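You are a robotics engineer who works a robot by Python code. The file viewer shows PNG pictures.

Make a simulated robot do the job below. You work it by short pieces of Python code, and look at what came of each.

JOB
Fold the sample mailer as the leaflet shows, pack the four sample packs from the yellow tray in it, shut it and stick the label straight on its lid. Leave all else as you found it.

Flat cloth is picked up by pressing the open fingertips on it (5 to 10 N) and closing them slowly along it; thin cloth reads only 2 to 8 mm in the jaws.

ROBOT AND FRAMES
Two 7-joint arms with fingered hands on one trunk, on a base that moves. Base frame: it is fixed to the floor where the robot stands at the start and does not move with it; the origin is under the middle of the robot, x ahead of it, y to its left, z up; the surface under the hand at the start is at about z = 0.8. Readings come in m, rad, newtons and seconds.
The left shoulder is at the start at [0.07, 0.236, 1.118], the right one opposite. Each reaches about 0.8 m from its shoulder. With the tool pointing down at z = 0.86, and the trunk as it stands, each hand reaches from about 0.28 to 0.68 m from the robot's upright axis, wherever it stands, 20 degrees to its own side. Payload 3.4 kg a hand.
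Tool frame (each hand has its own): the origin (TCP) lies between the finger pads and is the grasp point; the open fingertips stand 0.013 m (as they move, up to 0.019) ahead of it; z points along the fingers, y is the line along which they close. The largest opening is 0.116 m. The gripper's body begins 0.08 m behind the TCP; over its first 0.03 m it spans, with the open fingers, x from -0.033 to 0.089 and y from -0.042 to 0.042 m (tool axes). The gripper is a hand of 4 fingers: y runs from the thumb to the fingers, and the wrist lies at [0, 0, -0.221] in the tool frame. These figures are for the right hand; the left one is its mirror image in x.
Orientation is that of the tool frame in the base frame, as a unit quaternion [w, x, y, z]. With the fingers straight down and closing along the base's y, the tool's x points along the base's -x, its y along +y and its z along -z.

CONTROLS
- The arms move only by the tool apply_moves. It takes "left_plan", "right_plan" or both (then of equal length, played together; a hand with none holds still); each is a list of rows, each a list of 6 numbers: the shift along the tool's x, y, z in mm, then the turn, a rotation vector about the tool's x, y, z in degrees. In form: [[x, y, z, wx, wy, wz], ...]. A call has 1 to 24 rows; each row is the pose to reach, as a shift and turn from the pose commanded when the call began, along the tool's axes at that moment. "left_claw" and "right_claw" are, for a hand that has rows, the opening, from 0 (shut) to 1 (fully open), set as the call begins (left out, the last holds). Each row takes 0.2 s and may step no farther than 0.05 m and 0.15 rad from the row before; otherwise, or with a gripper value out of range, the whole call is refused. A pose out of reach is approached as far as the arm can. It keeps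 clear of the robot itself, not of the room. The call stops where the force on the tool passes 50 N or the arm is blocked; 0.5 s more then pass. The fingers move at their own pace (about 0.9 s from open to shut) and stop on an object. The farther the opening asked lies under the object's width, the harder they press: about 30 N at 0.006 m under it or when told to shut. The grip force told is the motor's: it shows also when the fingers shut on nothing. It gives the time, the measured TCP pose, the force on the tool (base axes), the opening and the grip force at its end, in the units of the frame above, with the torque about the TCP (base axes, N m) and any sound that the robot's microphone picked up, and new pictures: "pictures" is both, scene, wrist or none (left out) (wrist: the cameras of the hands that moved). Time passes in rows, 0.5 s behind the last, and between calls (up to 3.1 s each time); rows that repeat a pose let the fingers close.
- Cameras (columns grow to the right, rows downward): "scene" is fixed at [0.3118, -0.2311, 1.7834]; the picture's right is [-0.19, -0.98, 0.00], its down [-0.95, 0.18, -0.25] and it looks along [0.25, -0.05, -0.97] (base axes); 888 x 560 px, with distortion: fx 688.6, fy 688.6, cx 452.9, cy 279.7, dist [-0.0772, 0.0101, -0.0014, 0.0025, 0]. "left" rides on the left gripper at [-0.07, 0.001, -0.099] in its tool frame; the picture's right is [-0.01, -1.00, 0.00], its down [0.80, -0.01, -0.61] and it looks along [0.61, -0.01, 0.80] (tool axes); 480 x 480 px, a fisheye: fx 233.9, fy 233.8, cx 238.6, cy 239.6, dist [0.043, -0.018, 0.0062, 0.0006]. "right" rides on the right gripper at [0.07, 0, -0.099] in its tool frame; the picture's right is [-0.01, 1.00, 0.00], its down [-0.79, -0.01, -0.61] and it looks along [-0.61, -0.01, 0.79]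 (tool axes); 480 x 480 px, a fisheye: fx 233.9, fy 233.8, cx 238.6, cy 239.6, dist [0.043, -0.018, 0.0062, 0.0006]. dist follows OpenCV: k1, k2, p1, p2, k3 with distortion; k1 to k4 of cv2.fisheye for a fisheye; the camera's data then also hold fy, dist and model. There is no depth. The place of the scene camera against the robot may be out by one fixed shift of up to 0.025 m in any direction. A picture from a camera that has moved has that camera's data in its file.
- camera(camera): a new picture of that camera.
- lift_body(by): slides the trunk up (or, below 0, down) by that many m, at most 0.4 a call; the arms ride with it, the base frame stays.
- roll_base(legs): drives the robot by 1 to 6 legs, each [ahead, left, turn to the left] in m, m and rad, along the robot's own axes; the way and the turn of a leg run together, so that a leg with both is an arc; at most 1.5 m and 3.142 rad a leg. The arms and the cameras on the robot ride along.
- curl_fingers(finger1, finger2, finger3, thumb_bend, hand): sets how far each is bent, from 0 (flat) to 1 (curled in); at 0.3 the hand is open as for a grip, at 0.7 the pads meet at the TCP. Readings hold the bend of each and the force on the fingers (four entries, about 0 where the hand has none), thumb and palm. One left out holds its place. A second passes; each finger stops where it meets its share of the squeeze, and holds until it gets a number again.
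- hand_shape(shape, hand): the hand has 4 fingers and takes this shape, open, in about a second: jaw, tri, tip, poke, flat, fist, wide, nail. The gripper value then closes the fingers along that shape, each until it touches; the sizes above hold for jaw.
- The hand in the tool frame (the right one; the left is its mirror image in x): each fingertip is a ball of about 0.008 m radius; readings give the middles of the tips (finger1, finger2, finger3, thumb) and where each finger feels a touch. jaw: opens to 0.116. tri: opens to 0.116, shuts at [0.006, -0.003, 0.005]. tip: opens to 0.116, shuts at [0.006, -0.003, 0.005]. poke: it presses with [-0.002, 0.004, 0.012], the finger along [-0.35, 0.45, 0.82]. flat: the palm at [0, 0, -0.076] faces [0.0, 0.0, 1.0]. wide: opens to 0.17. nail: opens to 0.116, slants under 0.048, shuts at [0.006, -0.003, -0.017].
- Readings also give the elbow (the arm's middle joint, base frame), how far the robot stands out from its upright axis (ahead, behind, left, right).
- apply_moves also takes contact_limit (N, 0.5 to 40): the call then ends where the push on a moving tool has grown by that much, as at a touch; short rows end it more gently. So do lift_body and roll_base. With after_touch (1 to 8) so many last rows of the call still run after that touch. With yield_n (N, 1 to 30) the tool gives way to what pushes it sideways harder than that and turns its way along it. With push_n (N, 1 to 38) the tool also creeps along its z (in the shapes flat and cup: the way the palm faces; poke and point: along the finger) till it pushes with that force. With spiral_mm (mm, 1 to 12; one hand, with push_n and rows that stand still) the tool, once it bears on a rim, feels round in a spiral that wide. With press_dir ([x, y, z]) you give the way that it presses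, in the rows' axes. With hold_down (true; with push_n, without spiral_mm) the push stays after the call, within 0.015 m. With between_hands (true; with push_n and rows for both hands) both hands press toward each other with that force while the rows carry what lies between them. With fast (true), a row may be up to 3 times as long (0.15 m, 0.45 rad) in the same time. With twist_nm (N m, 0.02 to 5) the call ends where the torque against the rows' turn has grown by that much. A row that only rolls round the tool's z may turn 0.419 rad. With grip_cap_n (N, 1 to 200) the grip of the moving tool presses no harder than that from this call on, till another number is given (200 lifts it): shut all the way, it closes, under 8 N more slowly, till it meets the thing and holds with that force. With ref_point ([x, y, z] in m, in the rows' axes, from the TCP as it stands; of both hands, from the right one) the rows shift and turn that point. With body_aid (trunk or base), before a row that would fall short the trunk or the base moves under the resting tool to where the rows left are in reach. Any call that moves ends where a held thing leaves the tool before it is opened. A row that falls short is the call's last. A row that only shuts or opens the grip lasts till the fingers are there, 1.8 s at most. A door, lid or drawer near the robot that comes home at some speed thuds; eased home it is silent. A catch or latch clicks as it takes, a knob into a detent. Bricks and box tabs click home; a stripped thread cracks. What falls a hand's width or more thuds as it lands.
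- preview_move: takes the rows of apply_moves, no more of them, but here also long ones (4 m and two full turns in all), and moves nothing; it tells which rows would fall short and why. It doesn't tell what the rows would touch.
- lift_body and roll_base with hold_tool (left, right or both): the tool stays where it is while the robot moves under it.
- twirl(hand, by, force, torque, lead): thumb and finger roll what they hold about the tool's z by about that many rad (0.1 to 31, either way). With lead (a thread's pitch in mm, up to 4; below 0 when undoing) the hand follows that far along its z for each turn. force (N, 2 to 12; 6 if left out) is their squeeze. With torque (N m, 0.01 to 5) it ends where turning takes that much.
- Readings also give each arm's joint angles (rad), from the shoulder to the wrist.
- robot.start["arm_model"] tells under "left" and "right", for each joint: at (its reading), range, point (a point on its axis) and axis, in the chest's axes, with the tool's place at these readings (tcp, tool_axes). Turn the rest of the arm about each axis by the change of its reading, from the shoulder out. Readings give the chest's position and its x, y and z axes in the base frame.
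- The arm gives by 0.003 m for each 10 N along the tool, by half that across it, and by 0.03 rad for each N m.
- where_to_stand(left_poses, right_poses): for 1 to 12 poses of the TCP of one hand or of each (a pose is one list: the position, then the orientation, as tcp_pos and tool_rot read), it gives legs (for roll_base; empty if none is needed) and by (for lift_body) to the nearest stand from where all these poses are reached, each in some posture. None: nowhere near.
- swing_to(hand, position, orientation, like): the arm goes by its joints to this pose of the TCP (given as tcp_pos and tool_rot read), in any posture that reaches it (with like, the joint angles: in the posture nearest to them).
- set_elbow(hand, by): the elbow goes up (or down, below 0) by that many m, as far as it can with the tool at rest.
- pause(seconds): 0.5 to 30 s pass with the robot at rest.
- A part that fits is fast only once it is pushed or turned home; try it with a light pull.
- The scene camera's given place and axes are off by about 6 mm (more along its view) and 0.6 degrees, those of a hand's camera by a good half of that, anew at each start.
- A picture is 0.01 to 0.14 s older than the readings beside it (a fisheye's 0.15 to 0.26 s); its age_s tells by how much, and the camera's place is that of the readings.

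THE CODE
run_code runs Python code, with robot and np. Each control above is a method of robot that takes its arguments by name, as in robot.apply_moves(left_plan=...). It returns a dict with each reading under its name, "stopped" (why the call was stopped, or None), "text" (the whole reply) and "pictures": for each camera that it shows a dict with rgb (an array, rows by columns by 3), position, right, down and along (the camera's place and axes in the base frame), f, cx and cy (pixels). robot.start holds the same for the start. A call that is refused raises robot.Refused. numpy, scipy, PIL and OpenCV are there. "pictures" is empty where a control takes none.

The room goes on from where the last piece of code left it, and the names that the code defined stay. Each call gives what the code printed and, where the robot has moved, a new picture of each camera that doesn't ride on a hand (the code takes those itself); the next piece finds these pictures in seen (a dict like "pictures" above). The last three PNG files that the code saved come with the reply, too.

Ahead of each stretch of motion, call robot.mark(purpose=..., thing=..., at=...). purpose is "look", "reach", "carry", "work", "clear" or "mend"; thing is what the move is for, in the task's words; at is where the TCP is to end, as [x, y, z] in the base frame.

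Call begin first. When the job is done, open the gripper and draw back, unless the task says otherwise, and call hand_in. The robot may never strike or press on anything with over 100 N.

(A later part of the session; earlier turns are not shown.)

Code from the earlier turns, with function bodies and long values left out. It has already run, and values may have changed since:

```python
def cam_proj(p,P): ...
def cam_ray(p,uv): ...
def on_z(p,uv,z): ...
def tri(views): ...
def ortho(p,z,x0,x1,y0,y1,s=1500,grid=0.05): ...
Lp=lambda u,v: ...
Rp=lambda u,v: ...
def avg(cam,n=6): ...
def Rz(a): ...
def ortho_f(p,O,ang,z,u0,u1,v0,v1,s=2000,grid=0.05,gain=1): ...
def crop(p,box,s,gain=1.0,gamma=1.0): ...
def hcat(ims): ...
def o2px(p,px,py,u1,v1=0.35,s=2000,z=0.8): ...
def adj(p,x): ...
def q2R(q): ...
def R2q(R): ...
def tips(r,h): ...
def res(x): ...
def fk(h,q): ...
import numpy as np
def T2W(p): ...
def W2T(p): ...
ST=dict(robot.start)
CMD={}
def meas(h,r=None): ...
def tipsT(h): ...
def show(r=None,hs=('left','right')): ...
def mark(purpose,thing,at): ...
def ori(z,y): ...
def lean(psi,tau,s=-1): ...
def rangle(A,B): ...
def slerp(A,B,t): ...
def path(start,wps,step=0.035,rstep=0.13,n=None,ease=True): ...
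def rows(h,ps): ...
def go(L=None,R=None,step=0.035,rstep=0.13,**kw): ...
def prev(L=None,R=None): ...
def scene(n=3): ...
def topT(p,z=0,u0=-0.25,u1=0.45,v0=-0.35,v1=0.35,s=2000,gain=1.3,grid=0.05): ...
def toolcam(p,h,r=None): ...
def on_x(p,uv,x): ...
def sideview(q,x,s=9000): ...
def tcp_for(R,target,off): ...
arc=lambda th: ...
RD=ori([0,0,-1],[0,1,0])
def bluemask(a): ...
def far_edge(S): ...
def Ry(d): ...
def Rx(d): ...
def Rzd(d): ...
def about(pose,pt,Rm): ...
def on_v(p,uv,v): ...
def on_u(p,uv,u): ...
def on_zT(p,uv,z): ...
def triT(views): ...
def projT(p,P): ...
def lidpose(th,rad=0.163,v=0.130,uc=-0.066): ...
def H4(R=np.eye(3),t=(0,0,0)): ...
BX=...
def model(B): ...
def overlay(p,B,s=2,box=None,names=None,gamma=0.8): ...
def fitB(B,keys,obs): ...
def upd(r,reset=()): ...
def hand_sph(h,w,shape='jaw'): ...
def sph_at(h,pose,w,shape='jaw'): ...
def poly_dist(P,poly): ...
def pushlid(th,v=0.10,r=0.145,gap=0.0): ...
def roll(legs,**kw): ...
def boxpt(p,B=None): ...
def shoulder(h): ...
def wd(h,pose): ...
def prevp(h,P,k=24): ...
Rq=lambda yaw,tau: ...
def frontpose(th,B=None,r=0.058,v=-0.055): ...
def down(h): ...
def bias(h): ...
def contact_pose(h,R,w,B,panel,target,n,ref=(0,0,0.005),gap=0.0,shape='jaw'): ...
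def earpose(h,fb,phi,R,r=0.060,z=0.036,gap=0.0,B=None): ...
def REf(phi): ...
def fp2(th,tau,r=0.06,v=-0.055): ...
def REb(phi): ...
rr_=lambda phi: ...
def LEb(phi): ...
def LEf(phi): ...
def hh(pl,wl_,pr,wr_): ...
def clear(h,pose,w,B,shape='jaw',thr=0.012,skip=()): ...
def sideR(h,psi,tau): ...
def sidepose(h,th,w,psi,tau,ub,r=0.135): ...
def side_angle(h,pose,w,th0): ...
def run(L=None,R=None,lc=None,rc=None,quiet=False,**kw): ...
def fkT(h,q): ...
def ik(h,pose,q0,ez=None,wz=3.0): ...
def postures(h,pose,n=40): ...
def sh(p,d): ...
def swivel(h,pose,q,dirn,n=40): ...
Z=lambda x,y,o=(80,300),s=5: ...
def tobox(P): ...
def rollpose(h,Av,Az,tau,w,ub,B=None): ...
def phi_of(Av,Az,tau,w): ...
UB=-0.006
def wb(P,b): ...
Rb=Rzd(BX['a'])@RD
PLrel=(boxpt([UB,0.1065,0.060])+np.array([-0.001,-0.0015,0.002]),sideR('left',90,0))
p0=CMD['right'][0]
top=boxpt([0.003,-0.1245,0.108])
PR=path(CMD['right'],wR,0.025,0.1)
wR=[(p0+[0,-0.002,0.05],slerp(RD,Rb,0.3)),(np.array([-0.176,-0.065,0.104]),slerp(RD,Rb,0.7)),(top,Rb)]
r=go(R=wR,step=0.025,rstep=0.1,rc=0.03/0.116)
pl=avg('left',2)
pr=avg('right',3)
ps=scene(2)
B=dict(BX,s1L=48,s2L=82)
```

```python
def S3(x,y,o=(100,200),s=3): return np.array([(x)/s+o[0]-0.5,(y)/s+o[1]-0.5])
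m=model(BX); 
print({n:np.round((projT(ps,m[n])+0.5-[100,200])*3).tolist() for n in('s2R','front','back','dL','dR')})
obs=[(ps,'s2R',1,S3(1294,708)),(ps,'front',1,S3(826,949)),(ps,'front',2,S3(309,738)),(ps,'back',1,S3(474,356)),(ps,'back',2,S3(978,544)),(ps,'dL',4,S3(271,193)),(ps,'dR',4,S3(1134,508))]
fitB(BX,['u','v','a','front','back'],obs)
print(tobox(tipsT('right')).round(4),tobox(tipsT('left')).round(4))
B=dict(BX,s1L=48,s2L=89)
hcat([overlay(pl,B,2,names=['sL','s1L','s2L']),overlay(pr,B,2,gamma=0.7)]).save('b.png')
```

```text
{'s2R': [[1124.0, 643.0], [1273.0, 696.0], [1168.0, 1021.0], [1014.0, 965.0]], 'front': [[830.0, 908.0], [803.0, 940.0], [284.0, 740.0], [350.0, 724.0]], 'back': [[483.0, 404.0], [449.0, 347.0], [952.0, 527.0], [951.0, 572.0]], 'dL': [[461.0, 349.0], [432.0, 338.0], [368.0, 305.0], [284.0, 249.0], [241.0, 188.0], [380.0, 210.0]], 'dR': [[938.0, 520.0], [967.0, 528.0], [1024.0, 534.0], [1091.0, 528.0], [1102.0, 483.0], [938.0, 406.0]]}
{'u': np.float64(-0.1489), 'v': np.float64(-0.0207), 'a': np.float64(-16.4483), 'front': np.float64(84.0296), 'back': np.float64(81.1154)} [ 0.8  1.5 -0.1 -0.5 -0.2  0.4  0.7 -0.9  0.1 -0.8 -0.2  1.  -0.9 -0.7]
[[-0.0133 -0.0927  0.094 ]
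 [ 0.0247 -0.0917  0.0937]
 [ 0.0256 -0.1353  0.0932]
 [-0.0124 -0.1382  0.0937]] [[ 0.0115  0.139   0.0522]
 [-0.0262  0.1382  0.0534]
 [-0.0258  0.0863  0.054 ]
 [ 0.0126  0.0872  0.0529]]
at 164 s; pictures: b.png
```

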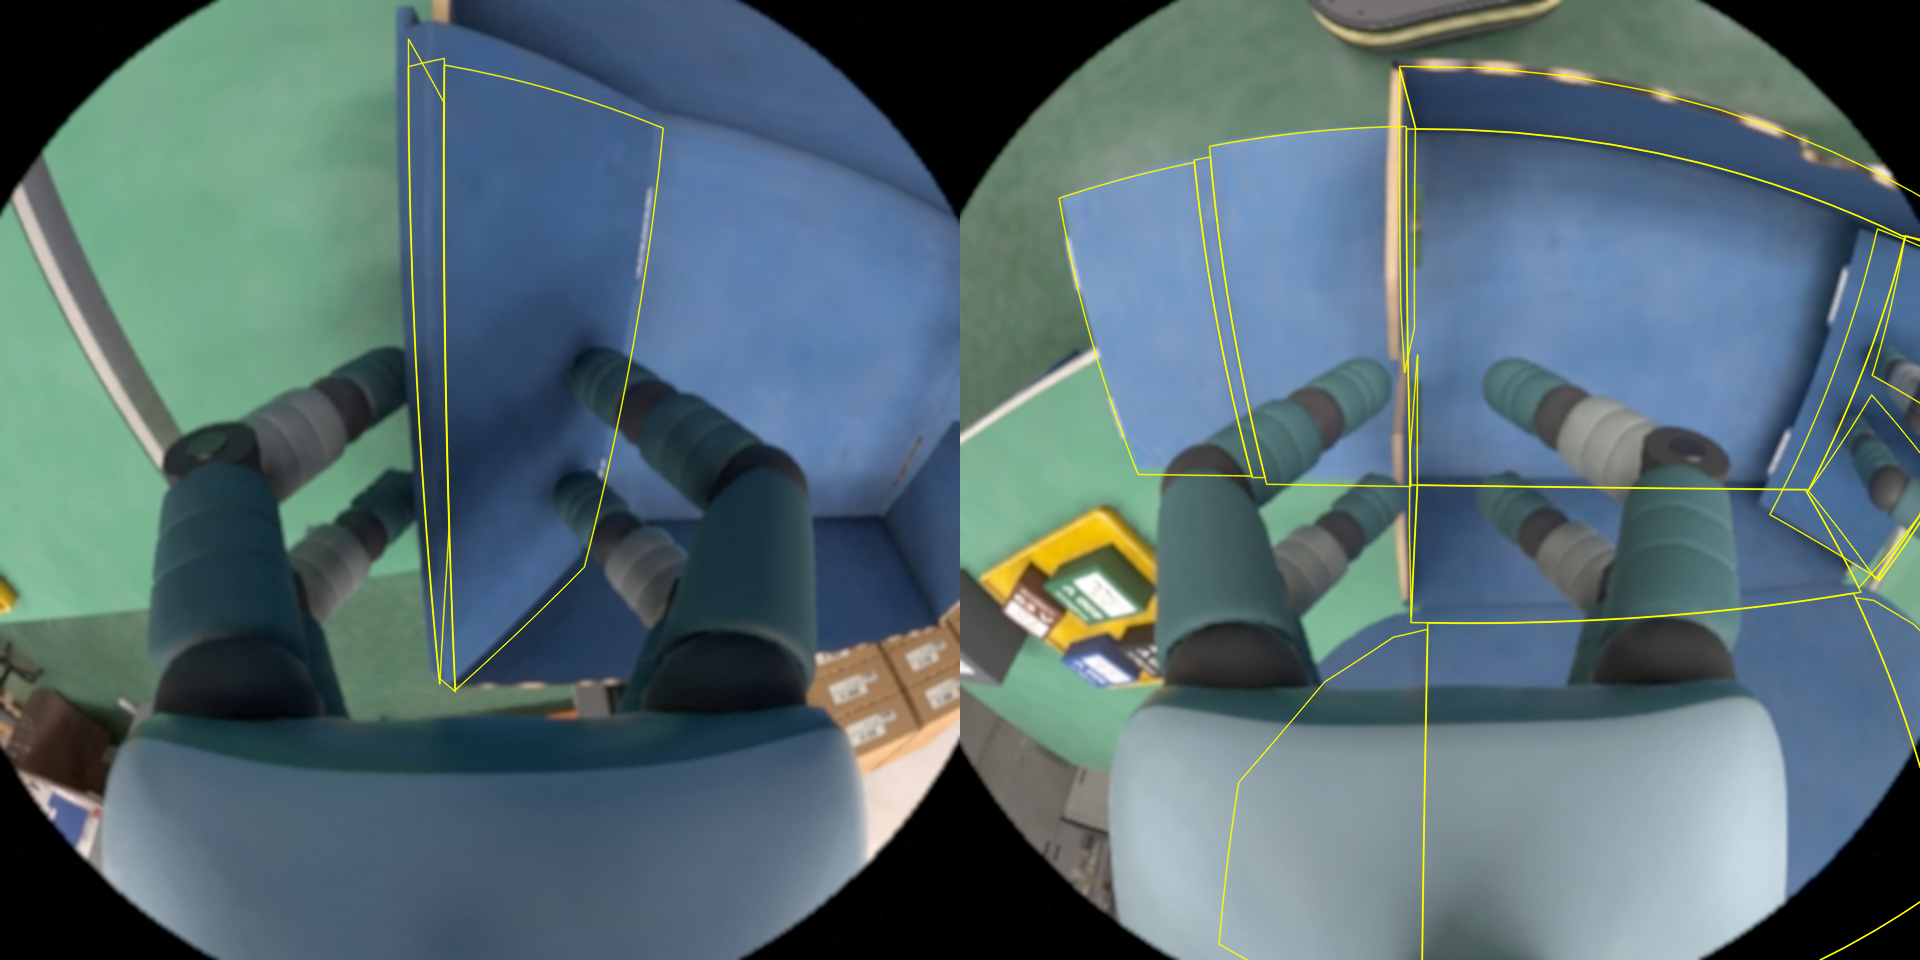

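```python
bR=bias('right'); Rb=Rzd(BX['a'])@RD
P1=(boxpt([0.0,-0.126,0.056])+bR,Rb); P2=(boxpt([0.0,-0.126,0.038])+bR,Rb)
mark('mend','mailer front and back walls (stand upright by their ears)',P2[0]-bR)
mid=(boxpt([0.002,-0.1245,0.086])+bR,Rb)
r=go(R=[mid,P1],step=0.014)
if not r['stopped'] and np.linalg.norm(ST['right_contact_force'])<4:
    r=run(R=[P1]*3,rc=0,grip_cap_n=14)
    print(tobox(tipsT('right')).round(4))
    r=go(R=[P2],step=0.005)
    print(tobox(tipsT('right')).round(4)); show(None,('left',))
pl=avg('left',2); pr=avg('right',3); ps=scene(2)
B=dict(BX,s1L=48,s2L=89,front=90,back=90)
hcat([crop(pl,(0,0,480,480),2,gamma=0.8),crop(pr,(0,0,480,480),2,gamma=0.7)]).save('b.png')
overlay(ps,B,3,(100,200,560,560)).save('a.png')
```

```text
{'stopped': None, 'time': 165.2, "right joints allow a turn about the tool's z of": [3.491, -2.618]}
right p [-0.185  -0.1404  0.0544] z [-0.  0. -1.] y [ 0.28  0.96 -0.  ] F [ 0.1 -0.4 -0.2] w 0.0297 g 0.1 ff [0.0, 0.1, 0.0, 0.0, 0.0, 0.1] err [  0.6  -0.8 -11.7]
   q [1.251, 0.574, -1.271, 1.538, 1.3, -1.684, -0.387] elb [-0.394 -0.363  0.251]
{'stopped': None, 'time': 167.9, "right joints allow a turn about the tool's z of": [3.491, -2.618]}
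right p [-0.1866 -0.1376  0.0557] z [-0.01  0.   -1.  ] y [ 0.28  0.96 -0.  ] F [ 0.1 -0.4  0. ] w 0.0001 g 14.0 ff [13.4, 12.5, 12.5, 0.0, 13.3, 0.0] err [ -0.9   2.  -10.4]
   q [1.25, 0.576, -1.269, 1.543, 1.3, -1.684, -0.382] elb [-0.396 -0.358  0.251]
[[-0.0218 -0.1144  0.0518]
 [ 0.0155 -0.1161  0.0515]
 [ 0.0161 -0.1288  0.0509]
 [-0.0219 -0.1265  0.0516]]
{'stopped': None, 'time': 169.1, "right joints allow a turn about the tool's z of": [3.665, -2.618]}
right p [-0.1879 -0.1382  0.0446] z [ 0.  0. -1.] y [0.28 0.96 0.  ] F [-3.   0.3 17.3] w 0.0001 g 14.6 ff [14.6, 15.3, 15.5, 0.1, 14.8, 0.0] err [-2.2  1.4 -3.5]
   q [1.232, 0.571, -1.276, 1.531, 1.283, -1.66, -0.391] elb [-0.396 -0.356  0.251]
[[-0.0228 -0.1153  0.0406]
 [ 0.0145 -0.1171  0.0405]
 [ 0.015  -0.1298  0.0399]
 [-0.0219 -0.1267  0.0401]]
left p [-0.1233  0.094   0.0587] z [-0.  0. -1.] y [0.27 0.96 0.  ] F [0.1 0.5 0.2] w 0.039 g 0.3 ff [0.3, 0.4, 0.4, 0.1, 0.7, 0.1] err [ 1.   0.5 -3.3]
   q [1.157, 0.171, -0.934, 1.052, -2.217, 1.806, -1.175] elb [-0.372  0.26   0.228]
at 169 s; pictures: scene, b.png, a.png
```

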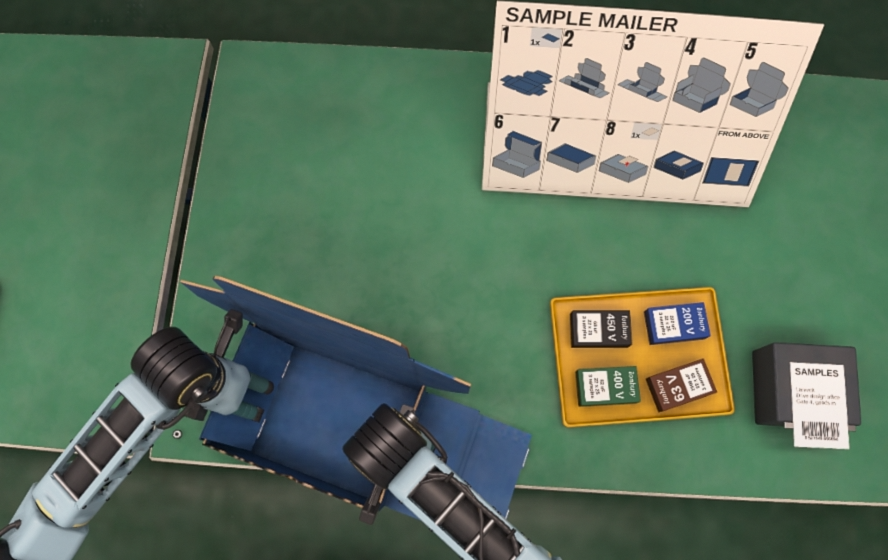

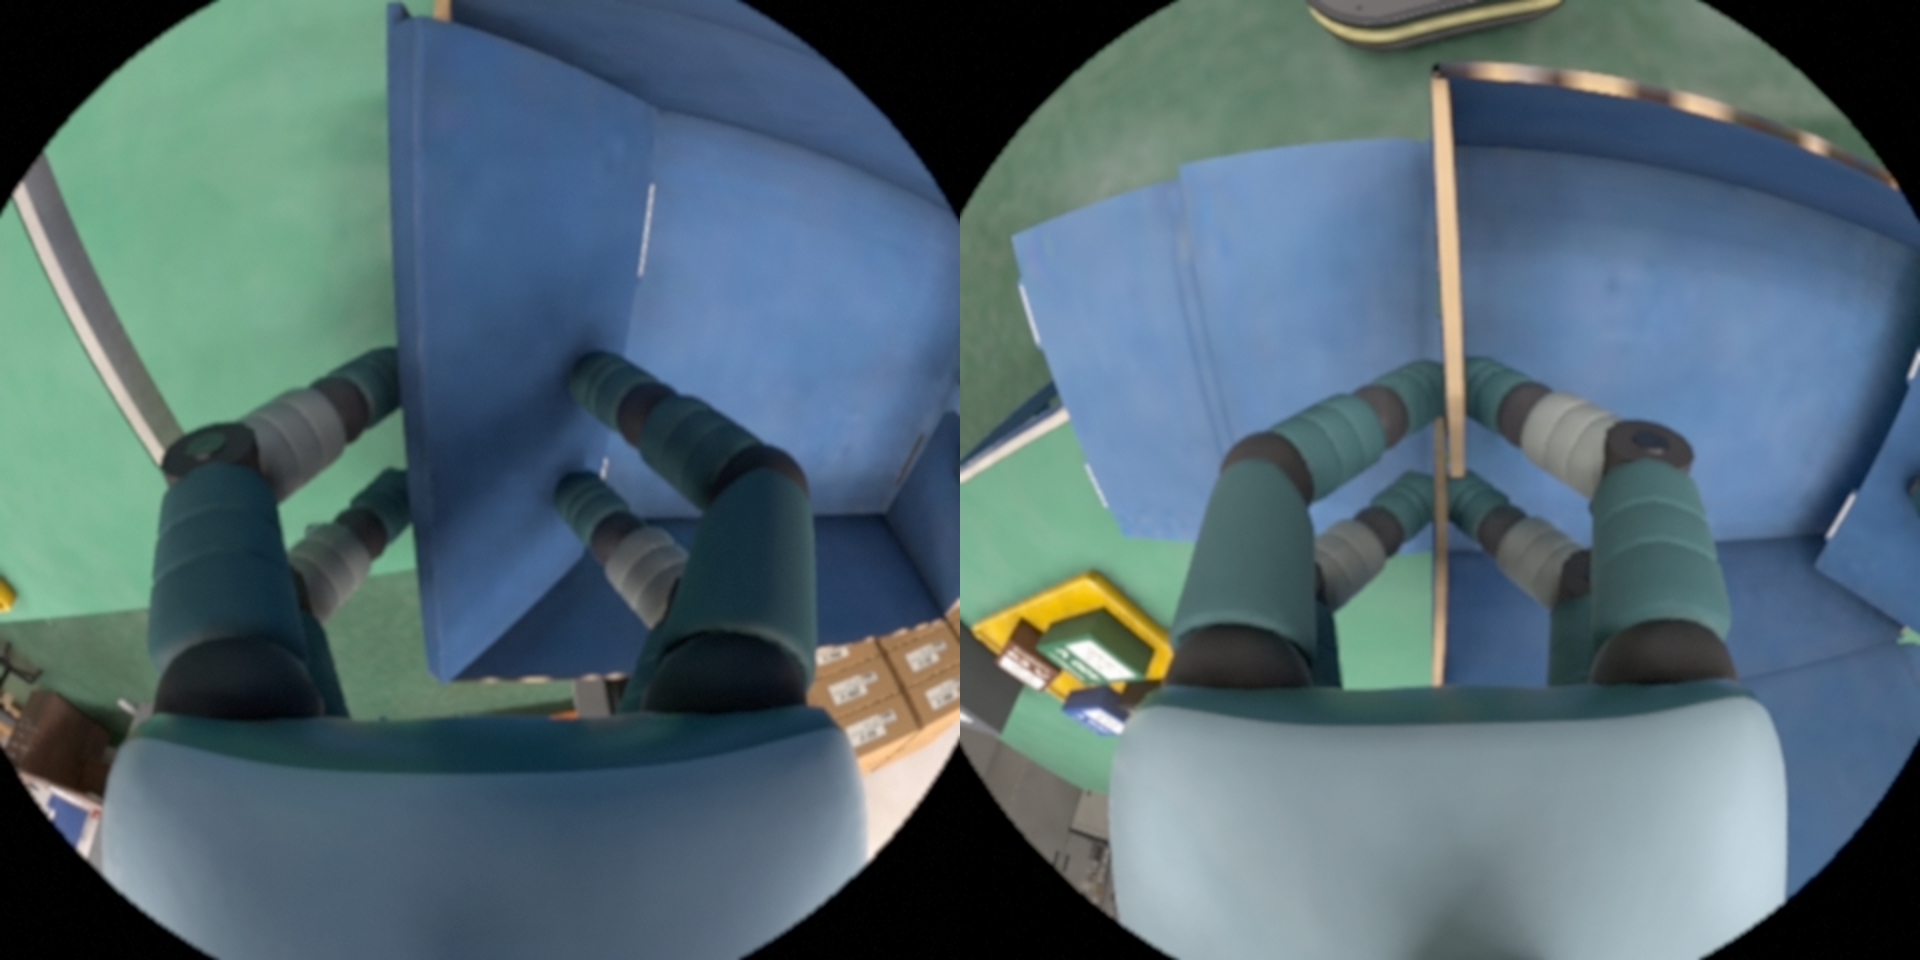

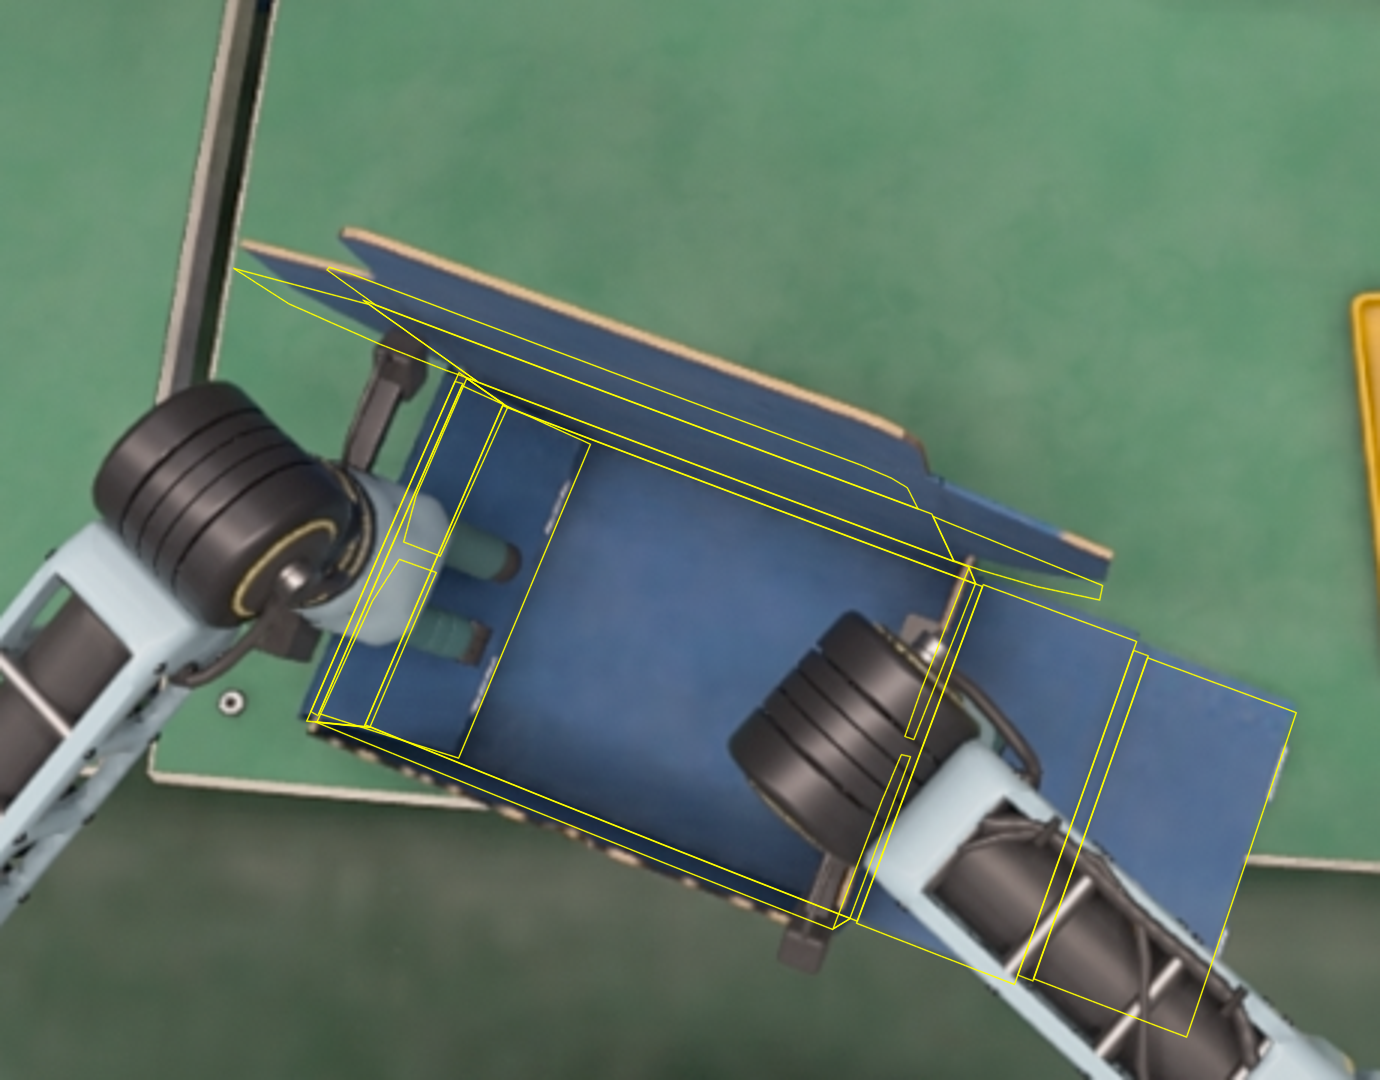

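```python
BX.update(front=86.5,back=87.3)
bL=bias('left'); print(bL,tobox(meas('left')[0]))
P=(boxpt([-0.008,0.125,0.043])+bL,sideR('left',90,0))
mark('work','mailer left inner wall',P[0]-bL)
r=run(L=path(CMD['left'],[P],0.02,0.13,5)+[P]*3,lc=0,grip_cap_n=30)
print(ST['left_bend'],ST['left_fingertips'])
print('L tips box',tobox(tipsT('left')).round(4)); show(None,('right',))
pl=avg('left',2); pr=avg('right',2); ps=scene(2)
hcat([crop(pl,(0,0,480,480),2,gamma=0.8),crop(pr,(0,0,480,480),2,gamma=0.7)]).save('b.png')
overlay(ps,dict(BX,s1L=90,s2L=90),3,(100,200,560,560)).save('a.png')
```

```text
[-0.001  -0.0005  0.0033] [-0.0079  0.1173  0.0587]
{'stopped': None, 'time': 171.3, "left joints allow a turn about the tool's z of": [1.745, -4.363]}
left p [-0.1202  0.105   0.046 ] z [-0.  0. -1.] y [0.28 0.96 0.  ] F [0.5 4.2 4.2] w 0.0224 g 20.5 ff [11.0, 11.1, 10.9, 0.0, 6.1, 0.1] err [ 2.   4.1 -0.3]
   q [1.14, 0.192, -0.942, 1.045, -2.22, 1.775, -1.208] elb [-0.375  0.268  0.222]
[0.72, 0.72, 0.67, 0.62] [[-0.0182, 0.0061, 0.0002], [0.0188, 0.006, -0.0004], [0.019, -0.0126, 0.0003], [-0.0181, -0.0132, 0.0006]]
L tips box [[ 0.0101  0.1348  0.0458]
 [-0.0269  0.1347  0.0465]
 [-0.0271  0.1161  0.0457]
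 [ 0.01    0.1155  0.0453]]
right p [-0.1865 -0.1366  0.0457] z [ 0.  0. -1.] y [0.28 0.96 0.  ] F [-2.2  1.7 16.8] w 0.0001 g 13.9 ff [14.6, 15.2, 15.5, 0.0, 15.0, 0.0] err [-0.8  3.1 -2.4]
   q [1.23, 0.571, -1.278, 1.529, 1.281, -1.658, -0.391] elb [-0.399 -0.358  0.249]
at 171 s; pictures: scene, b.png, a.png
```

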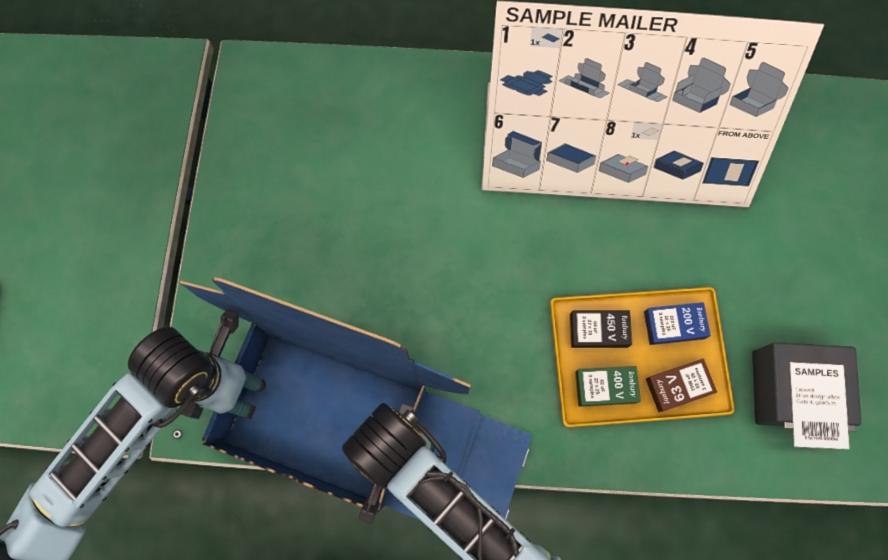

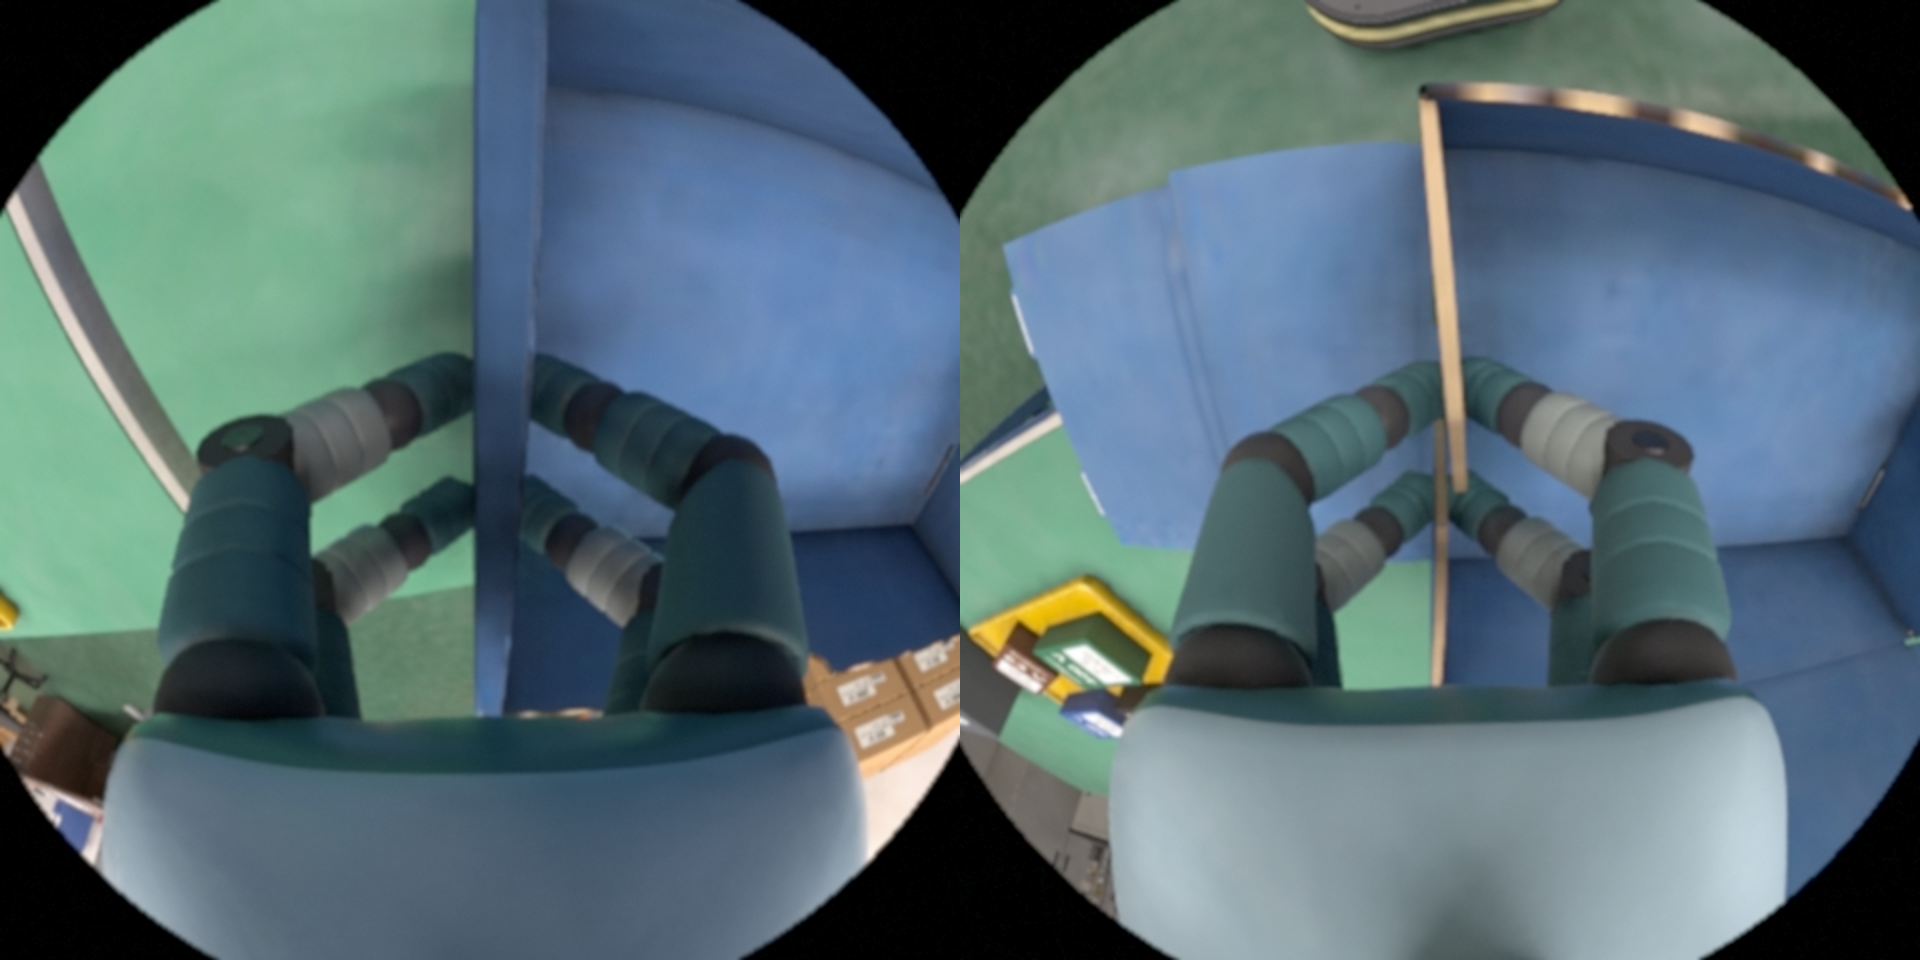

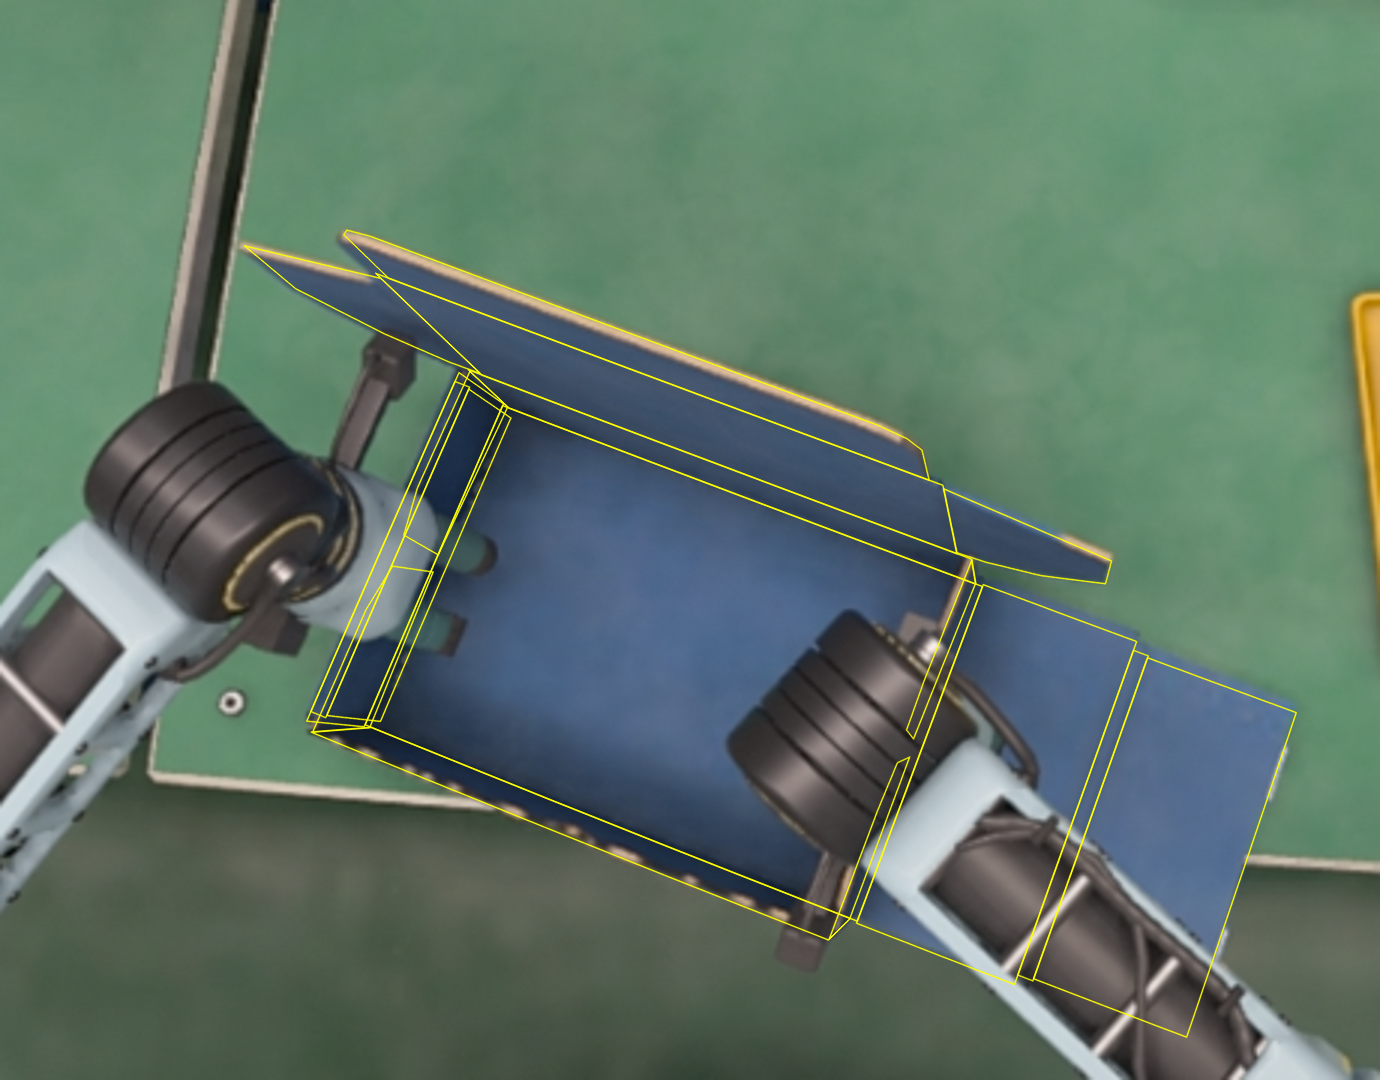

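```python
print(r['text'])
pl=avg('left',8); pr=avg('right',8); ps=scene(8)
hcat([crop(pr,(420,190,480,330),7,gamma=0.55),crop(pl,(230,20,310,200),5.4,gamma=0.6),crop(ps,(195,310,295,460),6.5,gamma=0.55)]).save('a.png')
```

```text
time: 171.3
left_tcp_pos: [0.4685, 0.052, 0.847]
left_tool_rot: [-0.001, 0.272, 0.962, 0.001]
left_contact_force: [1.6, 3.9, 4.2]
left_mean force: [2.84, 4.41, 4.8]
left_torque: [0.0, 0.03, 0.09]
left_gripper_width: 0.0224
left_grasp_force: 20.5
left_shape: jaw
left_bend: [0.72, 0.72, 0.67, 0.62]
left_finger forces: [11.0, 11.1, 10.9, 0.0, 6.1, 0.1]
left_fingertips: [[-0.0182, 0.0061, 0.0002], [0.0188, 0.006, -0.0004], [0.019, -0.0126, 0.0003], [-0.0181, -0.0132, 0.0006]]
left_touch: [[-0.0193, 0.0015, -0.0007], [0.0193, 0.0019, -0.0004], [0.0193, -0.0085, 0.0007], [-0.0178, -0.0076, 0.0011]]
left_joint angles: [1.14, 0.192, -0.942, 1.045, -2.22, 1.775, -1.208]
left_elbow: [0.2645, 0.2755, 1.0233]
right_tcp_pos: [0.3416, -0.1639, 0.8467]
right_tool_rot: [0.0, 0.269, 0.963, 0.0]
right_contact_force: [-1.7, 2.2, 16.8]
right_mean force: [-1.09, 1.82, 17.06]
right_torque: [-0.02, -0.03, -0.06]
right_gripper_width: 0.0001
right_grasp_force: 13.9
right_shape: jaw
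right_bend: [0.7, 0.71, 0.71, 0.7]
right_finger forces: [14.6, 15.2, 15.5, 0.0, 15.0, 0.0]
right_fingertips: [[0.0187, 0.0085, 0.004], [-0.0186, 0.0065, 0.0041], [-0.0191, -0.0062, 0.0047], [0.0178, -0.0029, 0.0045]]
right_touch: [[0.0172, 0.0041, 0.0039], [-0.0181, 0.0019, 0.0045], [-0.019, -0.0019, 0.0037], [0.0183, 0.0003, 0.0037]]
right_joint angles: [1.23, 0.571, -1.278, 1.529, 1.281, -1.658, -0.391]
right_elbow: [0.0782, -0.3222, 1.0504]
left joints allow a turn about the tool's z of: [1.745, -4.363]
trunk travel left (down, up): [-0.631, 0.309]
robot x, y, heading: [-0.1169, 0.1067, -0.27]
stands out: [0.674, 0.263, 0.344, 0.432]
chest position: [-0.1162, 0.1056, 1.1236]
chest axes: [[0.9645, -0.2641, -0.0007], [0.2641, 0.9645, -0.0013], [0.0011, 0.0011, 1.0]]
at 171 s; pictures: a.png
```

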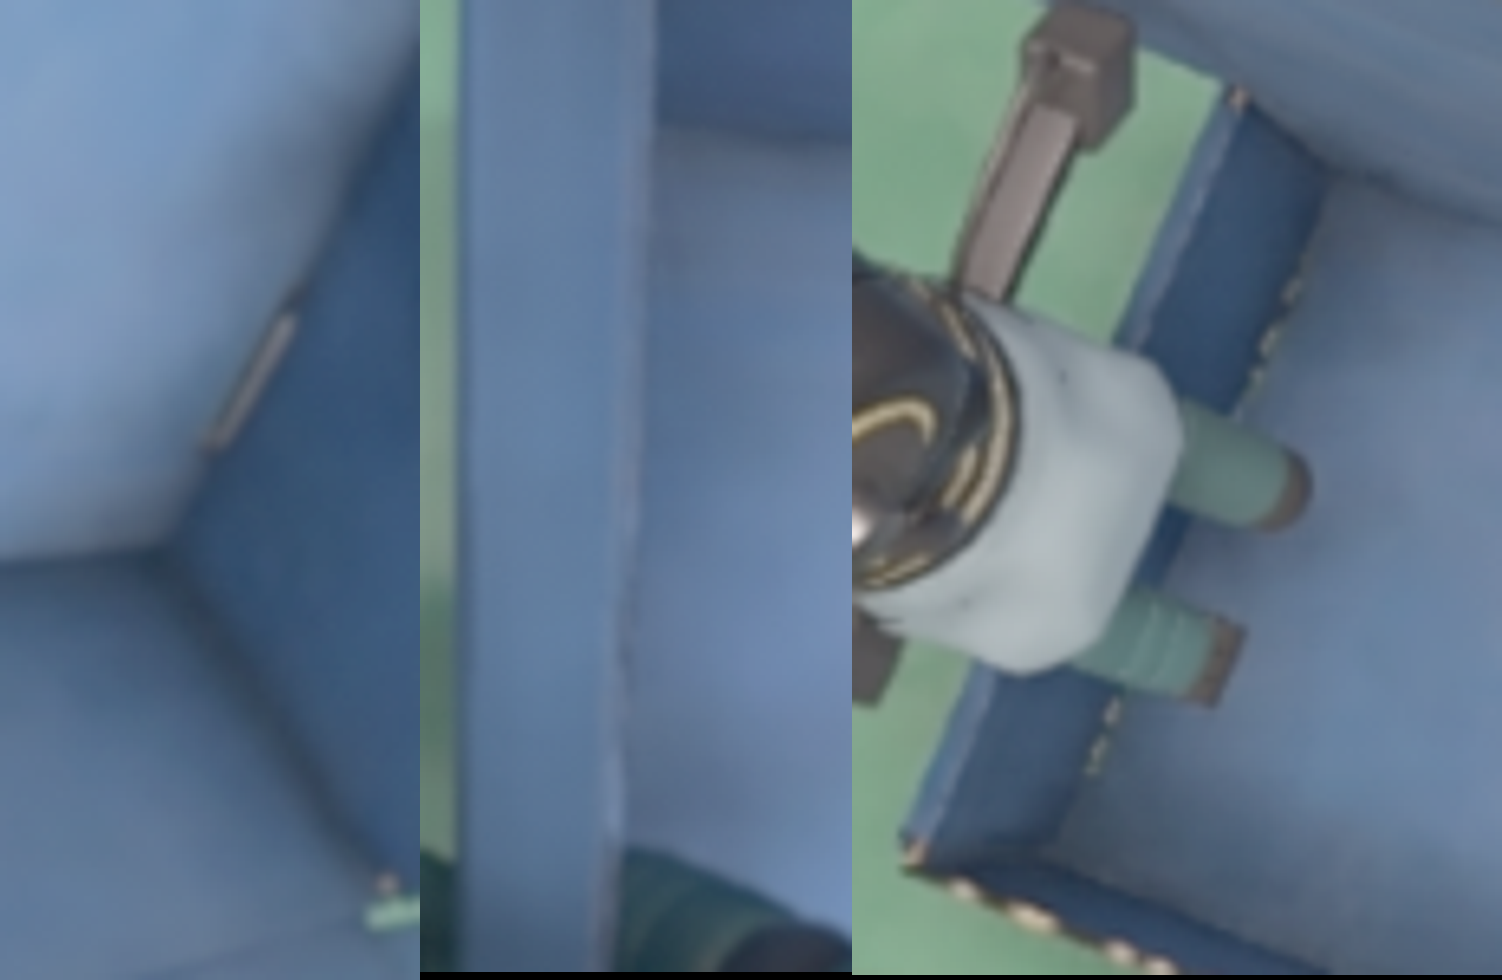

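```python
p,Rr=CMD['left']
P=(p+Rzd(BX['a'])@[0,0.002,-0.008],Rr)
r=run(L=path(CMD['left'],[P],0.003,0.13,3))
print([l for l in r['text'].split('\n') if 'ound' in l or 'click' in l])
print('L tips box',tobox(tipsT('left')).round(4))
pl=avg('left',8); pr=avg('right',8); ps=scene(8)
hcat([crop(pr,(420,190,480,330),7,gamma=0.55),crop(pl,(230,20,310,200),5.4,gamma=0.6),crop(ps,(195,310,295,460),6.5,gamma=0.55)]).save('a.png')
```

```text
{'stopped': None, 'time': 172.7, "left joints allow a turn about the tool's z of": [1.745, -4.363]}
left p [-0.1202  0.1049  0.0428] z [-0. -0. -1.] y [ 0.29  0.96 -0.  ] F [-1.6  6.  19. ] w 0.0229 g 29.7 ff [23.8, 23.5, 23.7, 0.0, 18.7, 0.1] err [1.4 2.  4.5]
   q [1.14, 0.188, -0.946, 1.028, -2.218, 1.763, -1.216] elb [-0.372  0.267  0.223]
[]
L tips box [[ 0.0102  0.1346  0.0426]
 [-0.0272  0.1343  0.0438]
 [-0.027   0.116   0.0425]
 [ 0.0103  0.115   0.0424]]
at 173 s; pictures: scene, a.png
```

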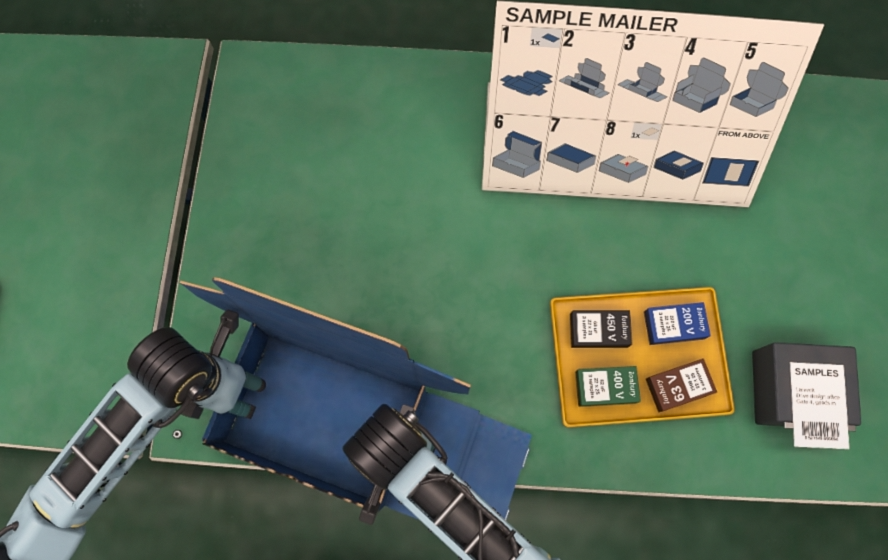

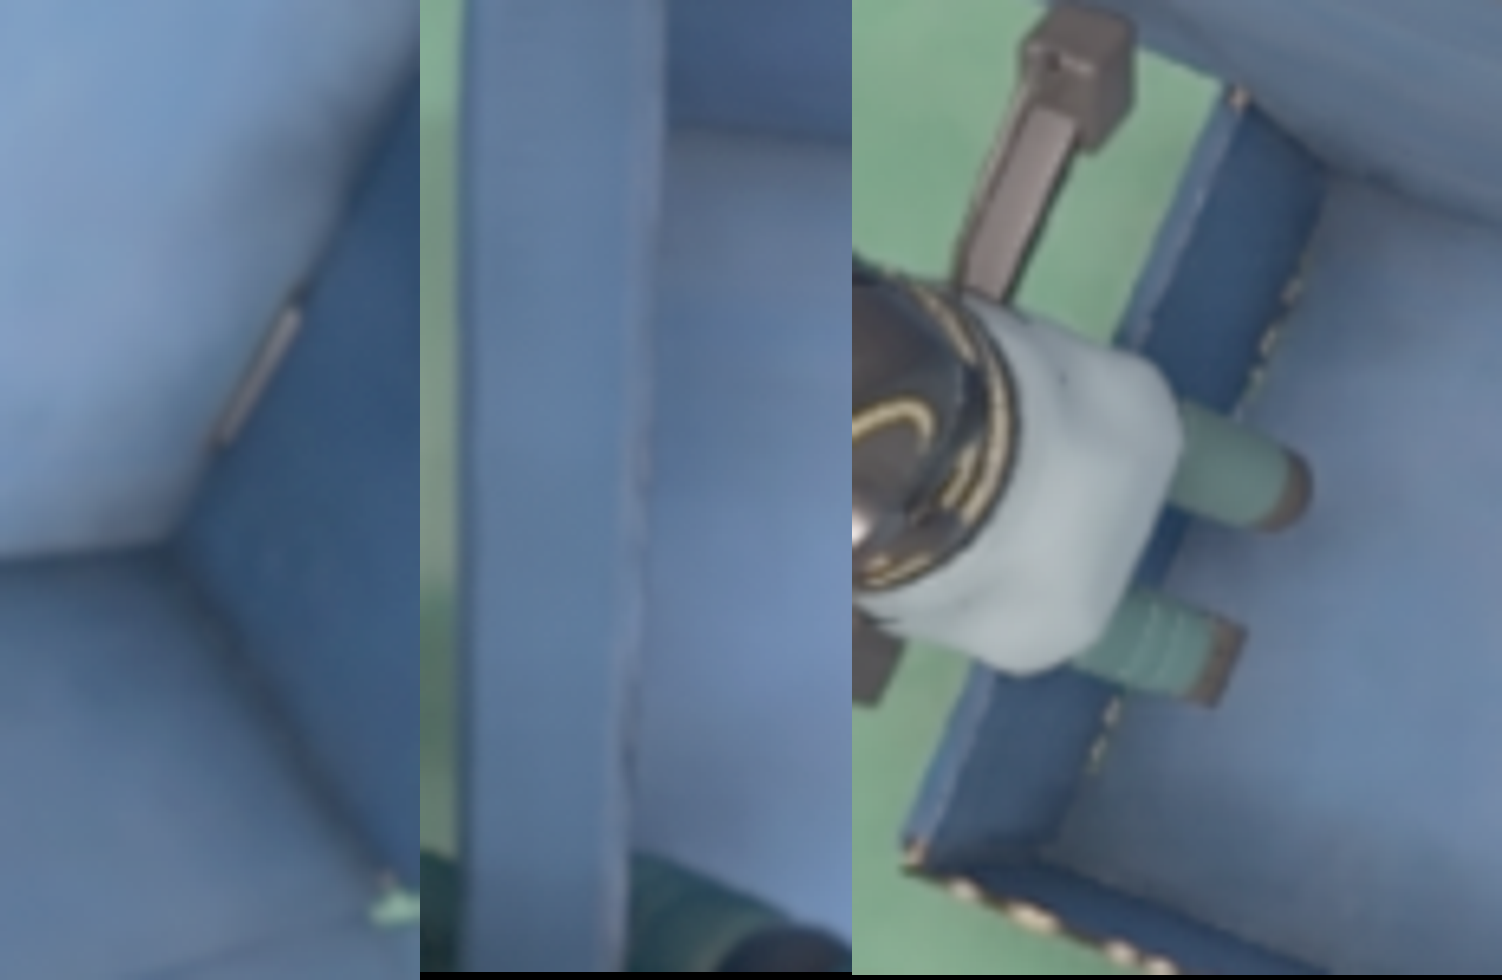

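```python
B=dict(BX,s1L=90,s2L=90)
Ph=rollpose('left',0.1395,0.056,20,0.116,-0.018)
print(tobox(Ph[0]),clear('left',Ph,0.116,B,thr=0.02),hh(Ph,0.116,meas('right'),0.0))
p,Rr=CMD['left']
P=(p+Rzd(BX['a'])@[-0.003,-0.012,0.012],slerp(Rr,Ph[1],0.2))
mark('clear','mailer left side wall',P[0])
r=run(L=[(p+[0,0,0.004],Rr),(p+[0,0,0.006],Rr)]+path((p+[0,0,0.006],Rr),[P],0.01,0.1,3),lc=1)
print([l for l in r['text'].split('\n') if 'ound' in l or 'click' in l])
pl=avg('left',4); pr=avg('right',8); ps=scene(8)
hcat([crop(pr,(420,190,480,330),7,gamma=0.55),crop(pl,(0,0,480,480),2,gamma=0.7),crop(ps,(195,310,295,460),6.5,gamma=0.55)]).save('a.png')
```

```text
[-0.018   0.0792  0.0833] {'lid': (16, 40), 'dL': (16, 40), 'ebL': (5, 20), 'efL': (6, 0), 'sL': (2, 0), 's1L': (4, 2), 's2L': (10, 0)} 0.086
{'stopped': None, 'time': 174.7, "left joints allow a turn about the tool's z of": [1.745, -4.363]}
left p [-0.1253  0.0928  0.0456] z [-0.02 -0.06 -1.  ] y [ 0.29  0.96 -0.07] F [-0.4  0.6 -0.1] w 0.1157 g 0.2 ff [0.1, 0.1, 0.0, 0.0, 0.0, 0.1] err [ 2.6  0.6 -4.7]
   q [1.126, 0.194, -0.915, 1.054, -2.173, 1.766, -1.208] elb [-0.375  0.27   0.222]
[]
at 175 s; pictures: scene
```

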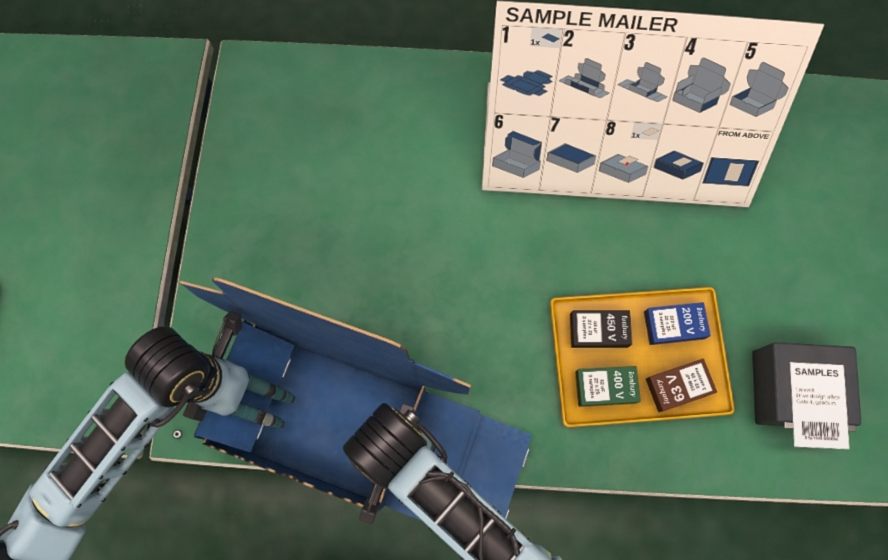

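```python
pl=avg('left',8); pr=avg('right',8); ps=scene(8)
crop(pl,(0,0,480,480),2.5,gamma=0.7).save('d.png')
hcat([crop(pr,(400,140,480,340),5,gamma=0.55),crop(ps,(185,305,315,470),6,gamma=0.6)]).save('e.png')
print(tobox(tipsT('left')).round(4))
```

```text
[[ 0.0097  0.181   0.0361]
 [-0.028   0.1814  0.0373]
 [-0.0284  0.0484  0.0464]
 [ 0.0092  0.0495  0.0456]]
at 175 s; pictures: d.png, e.png
```

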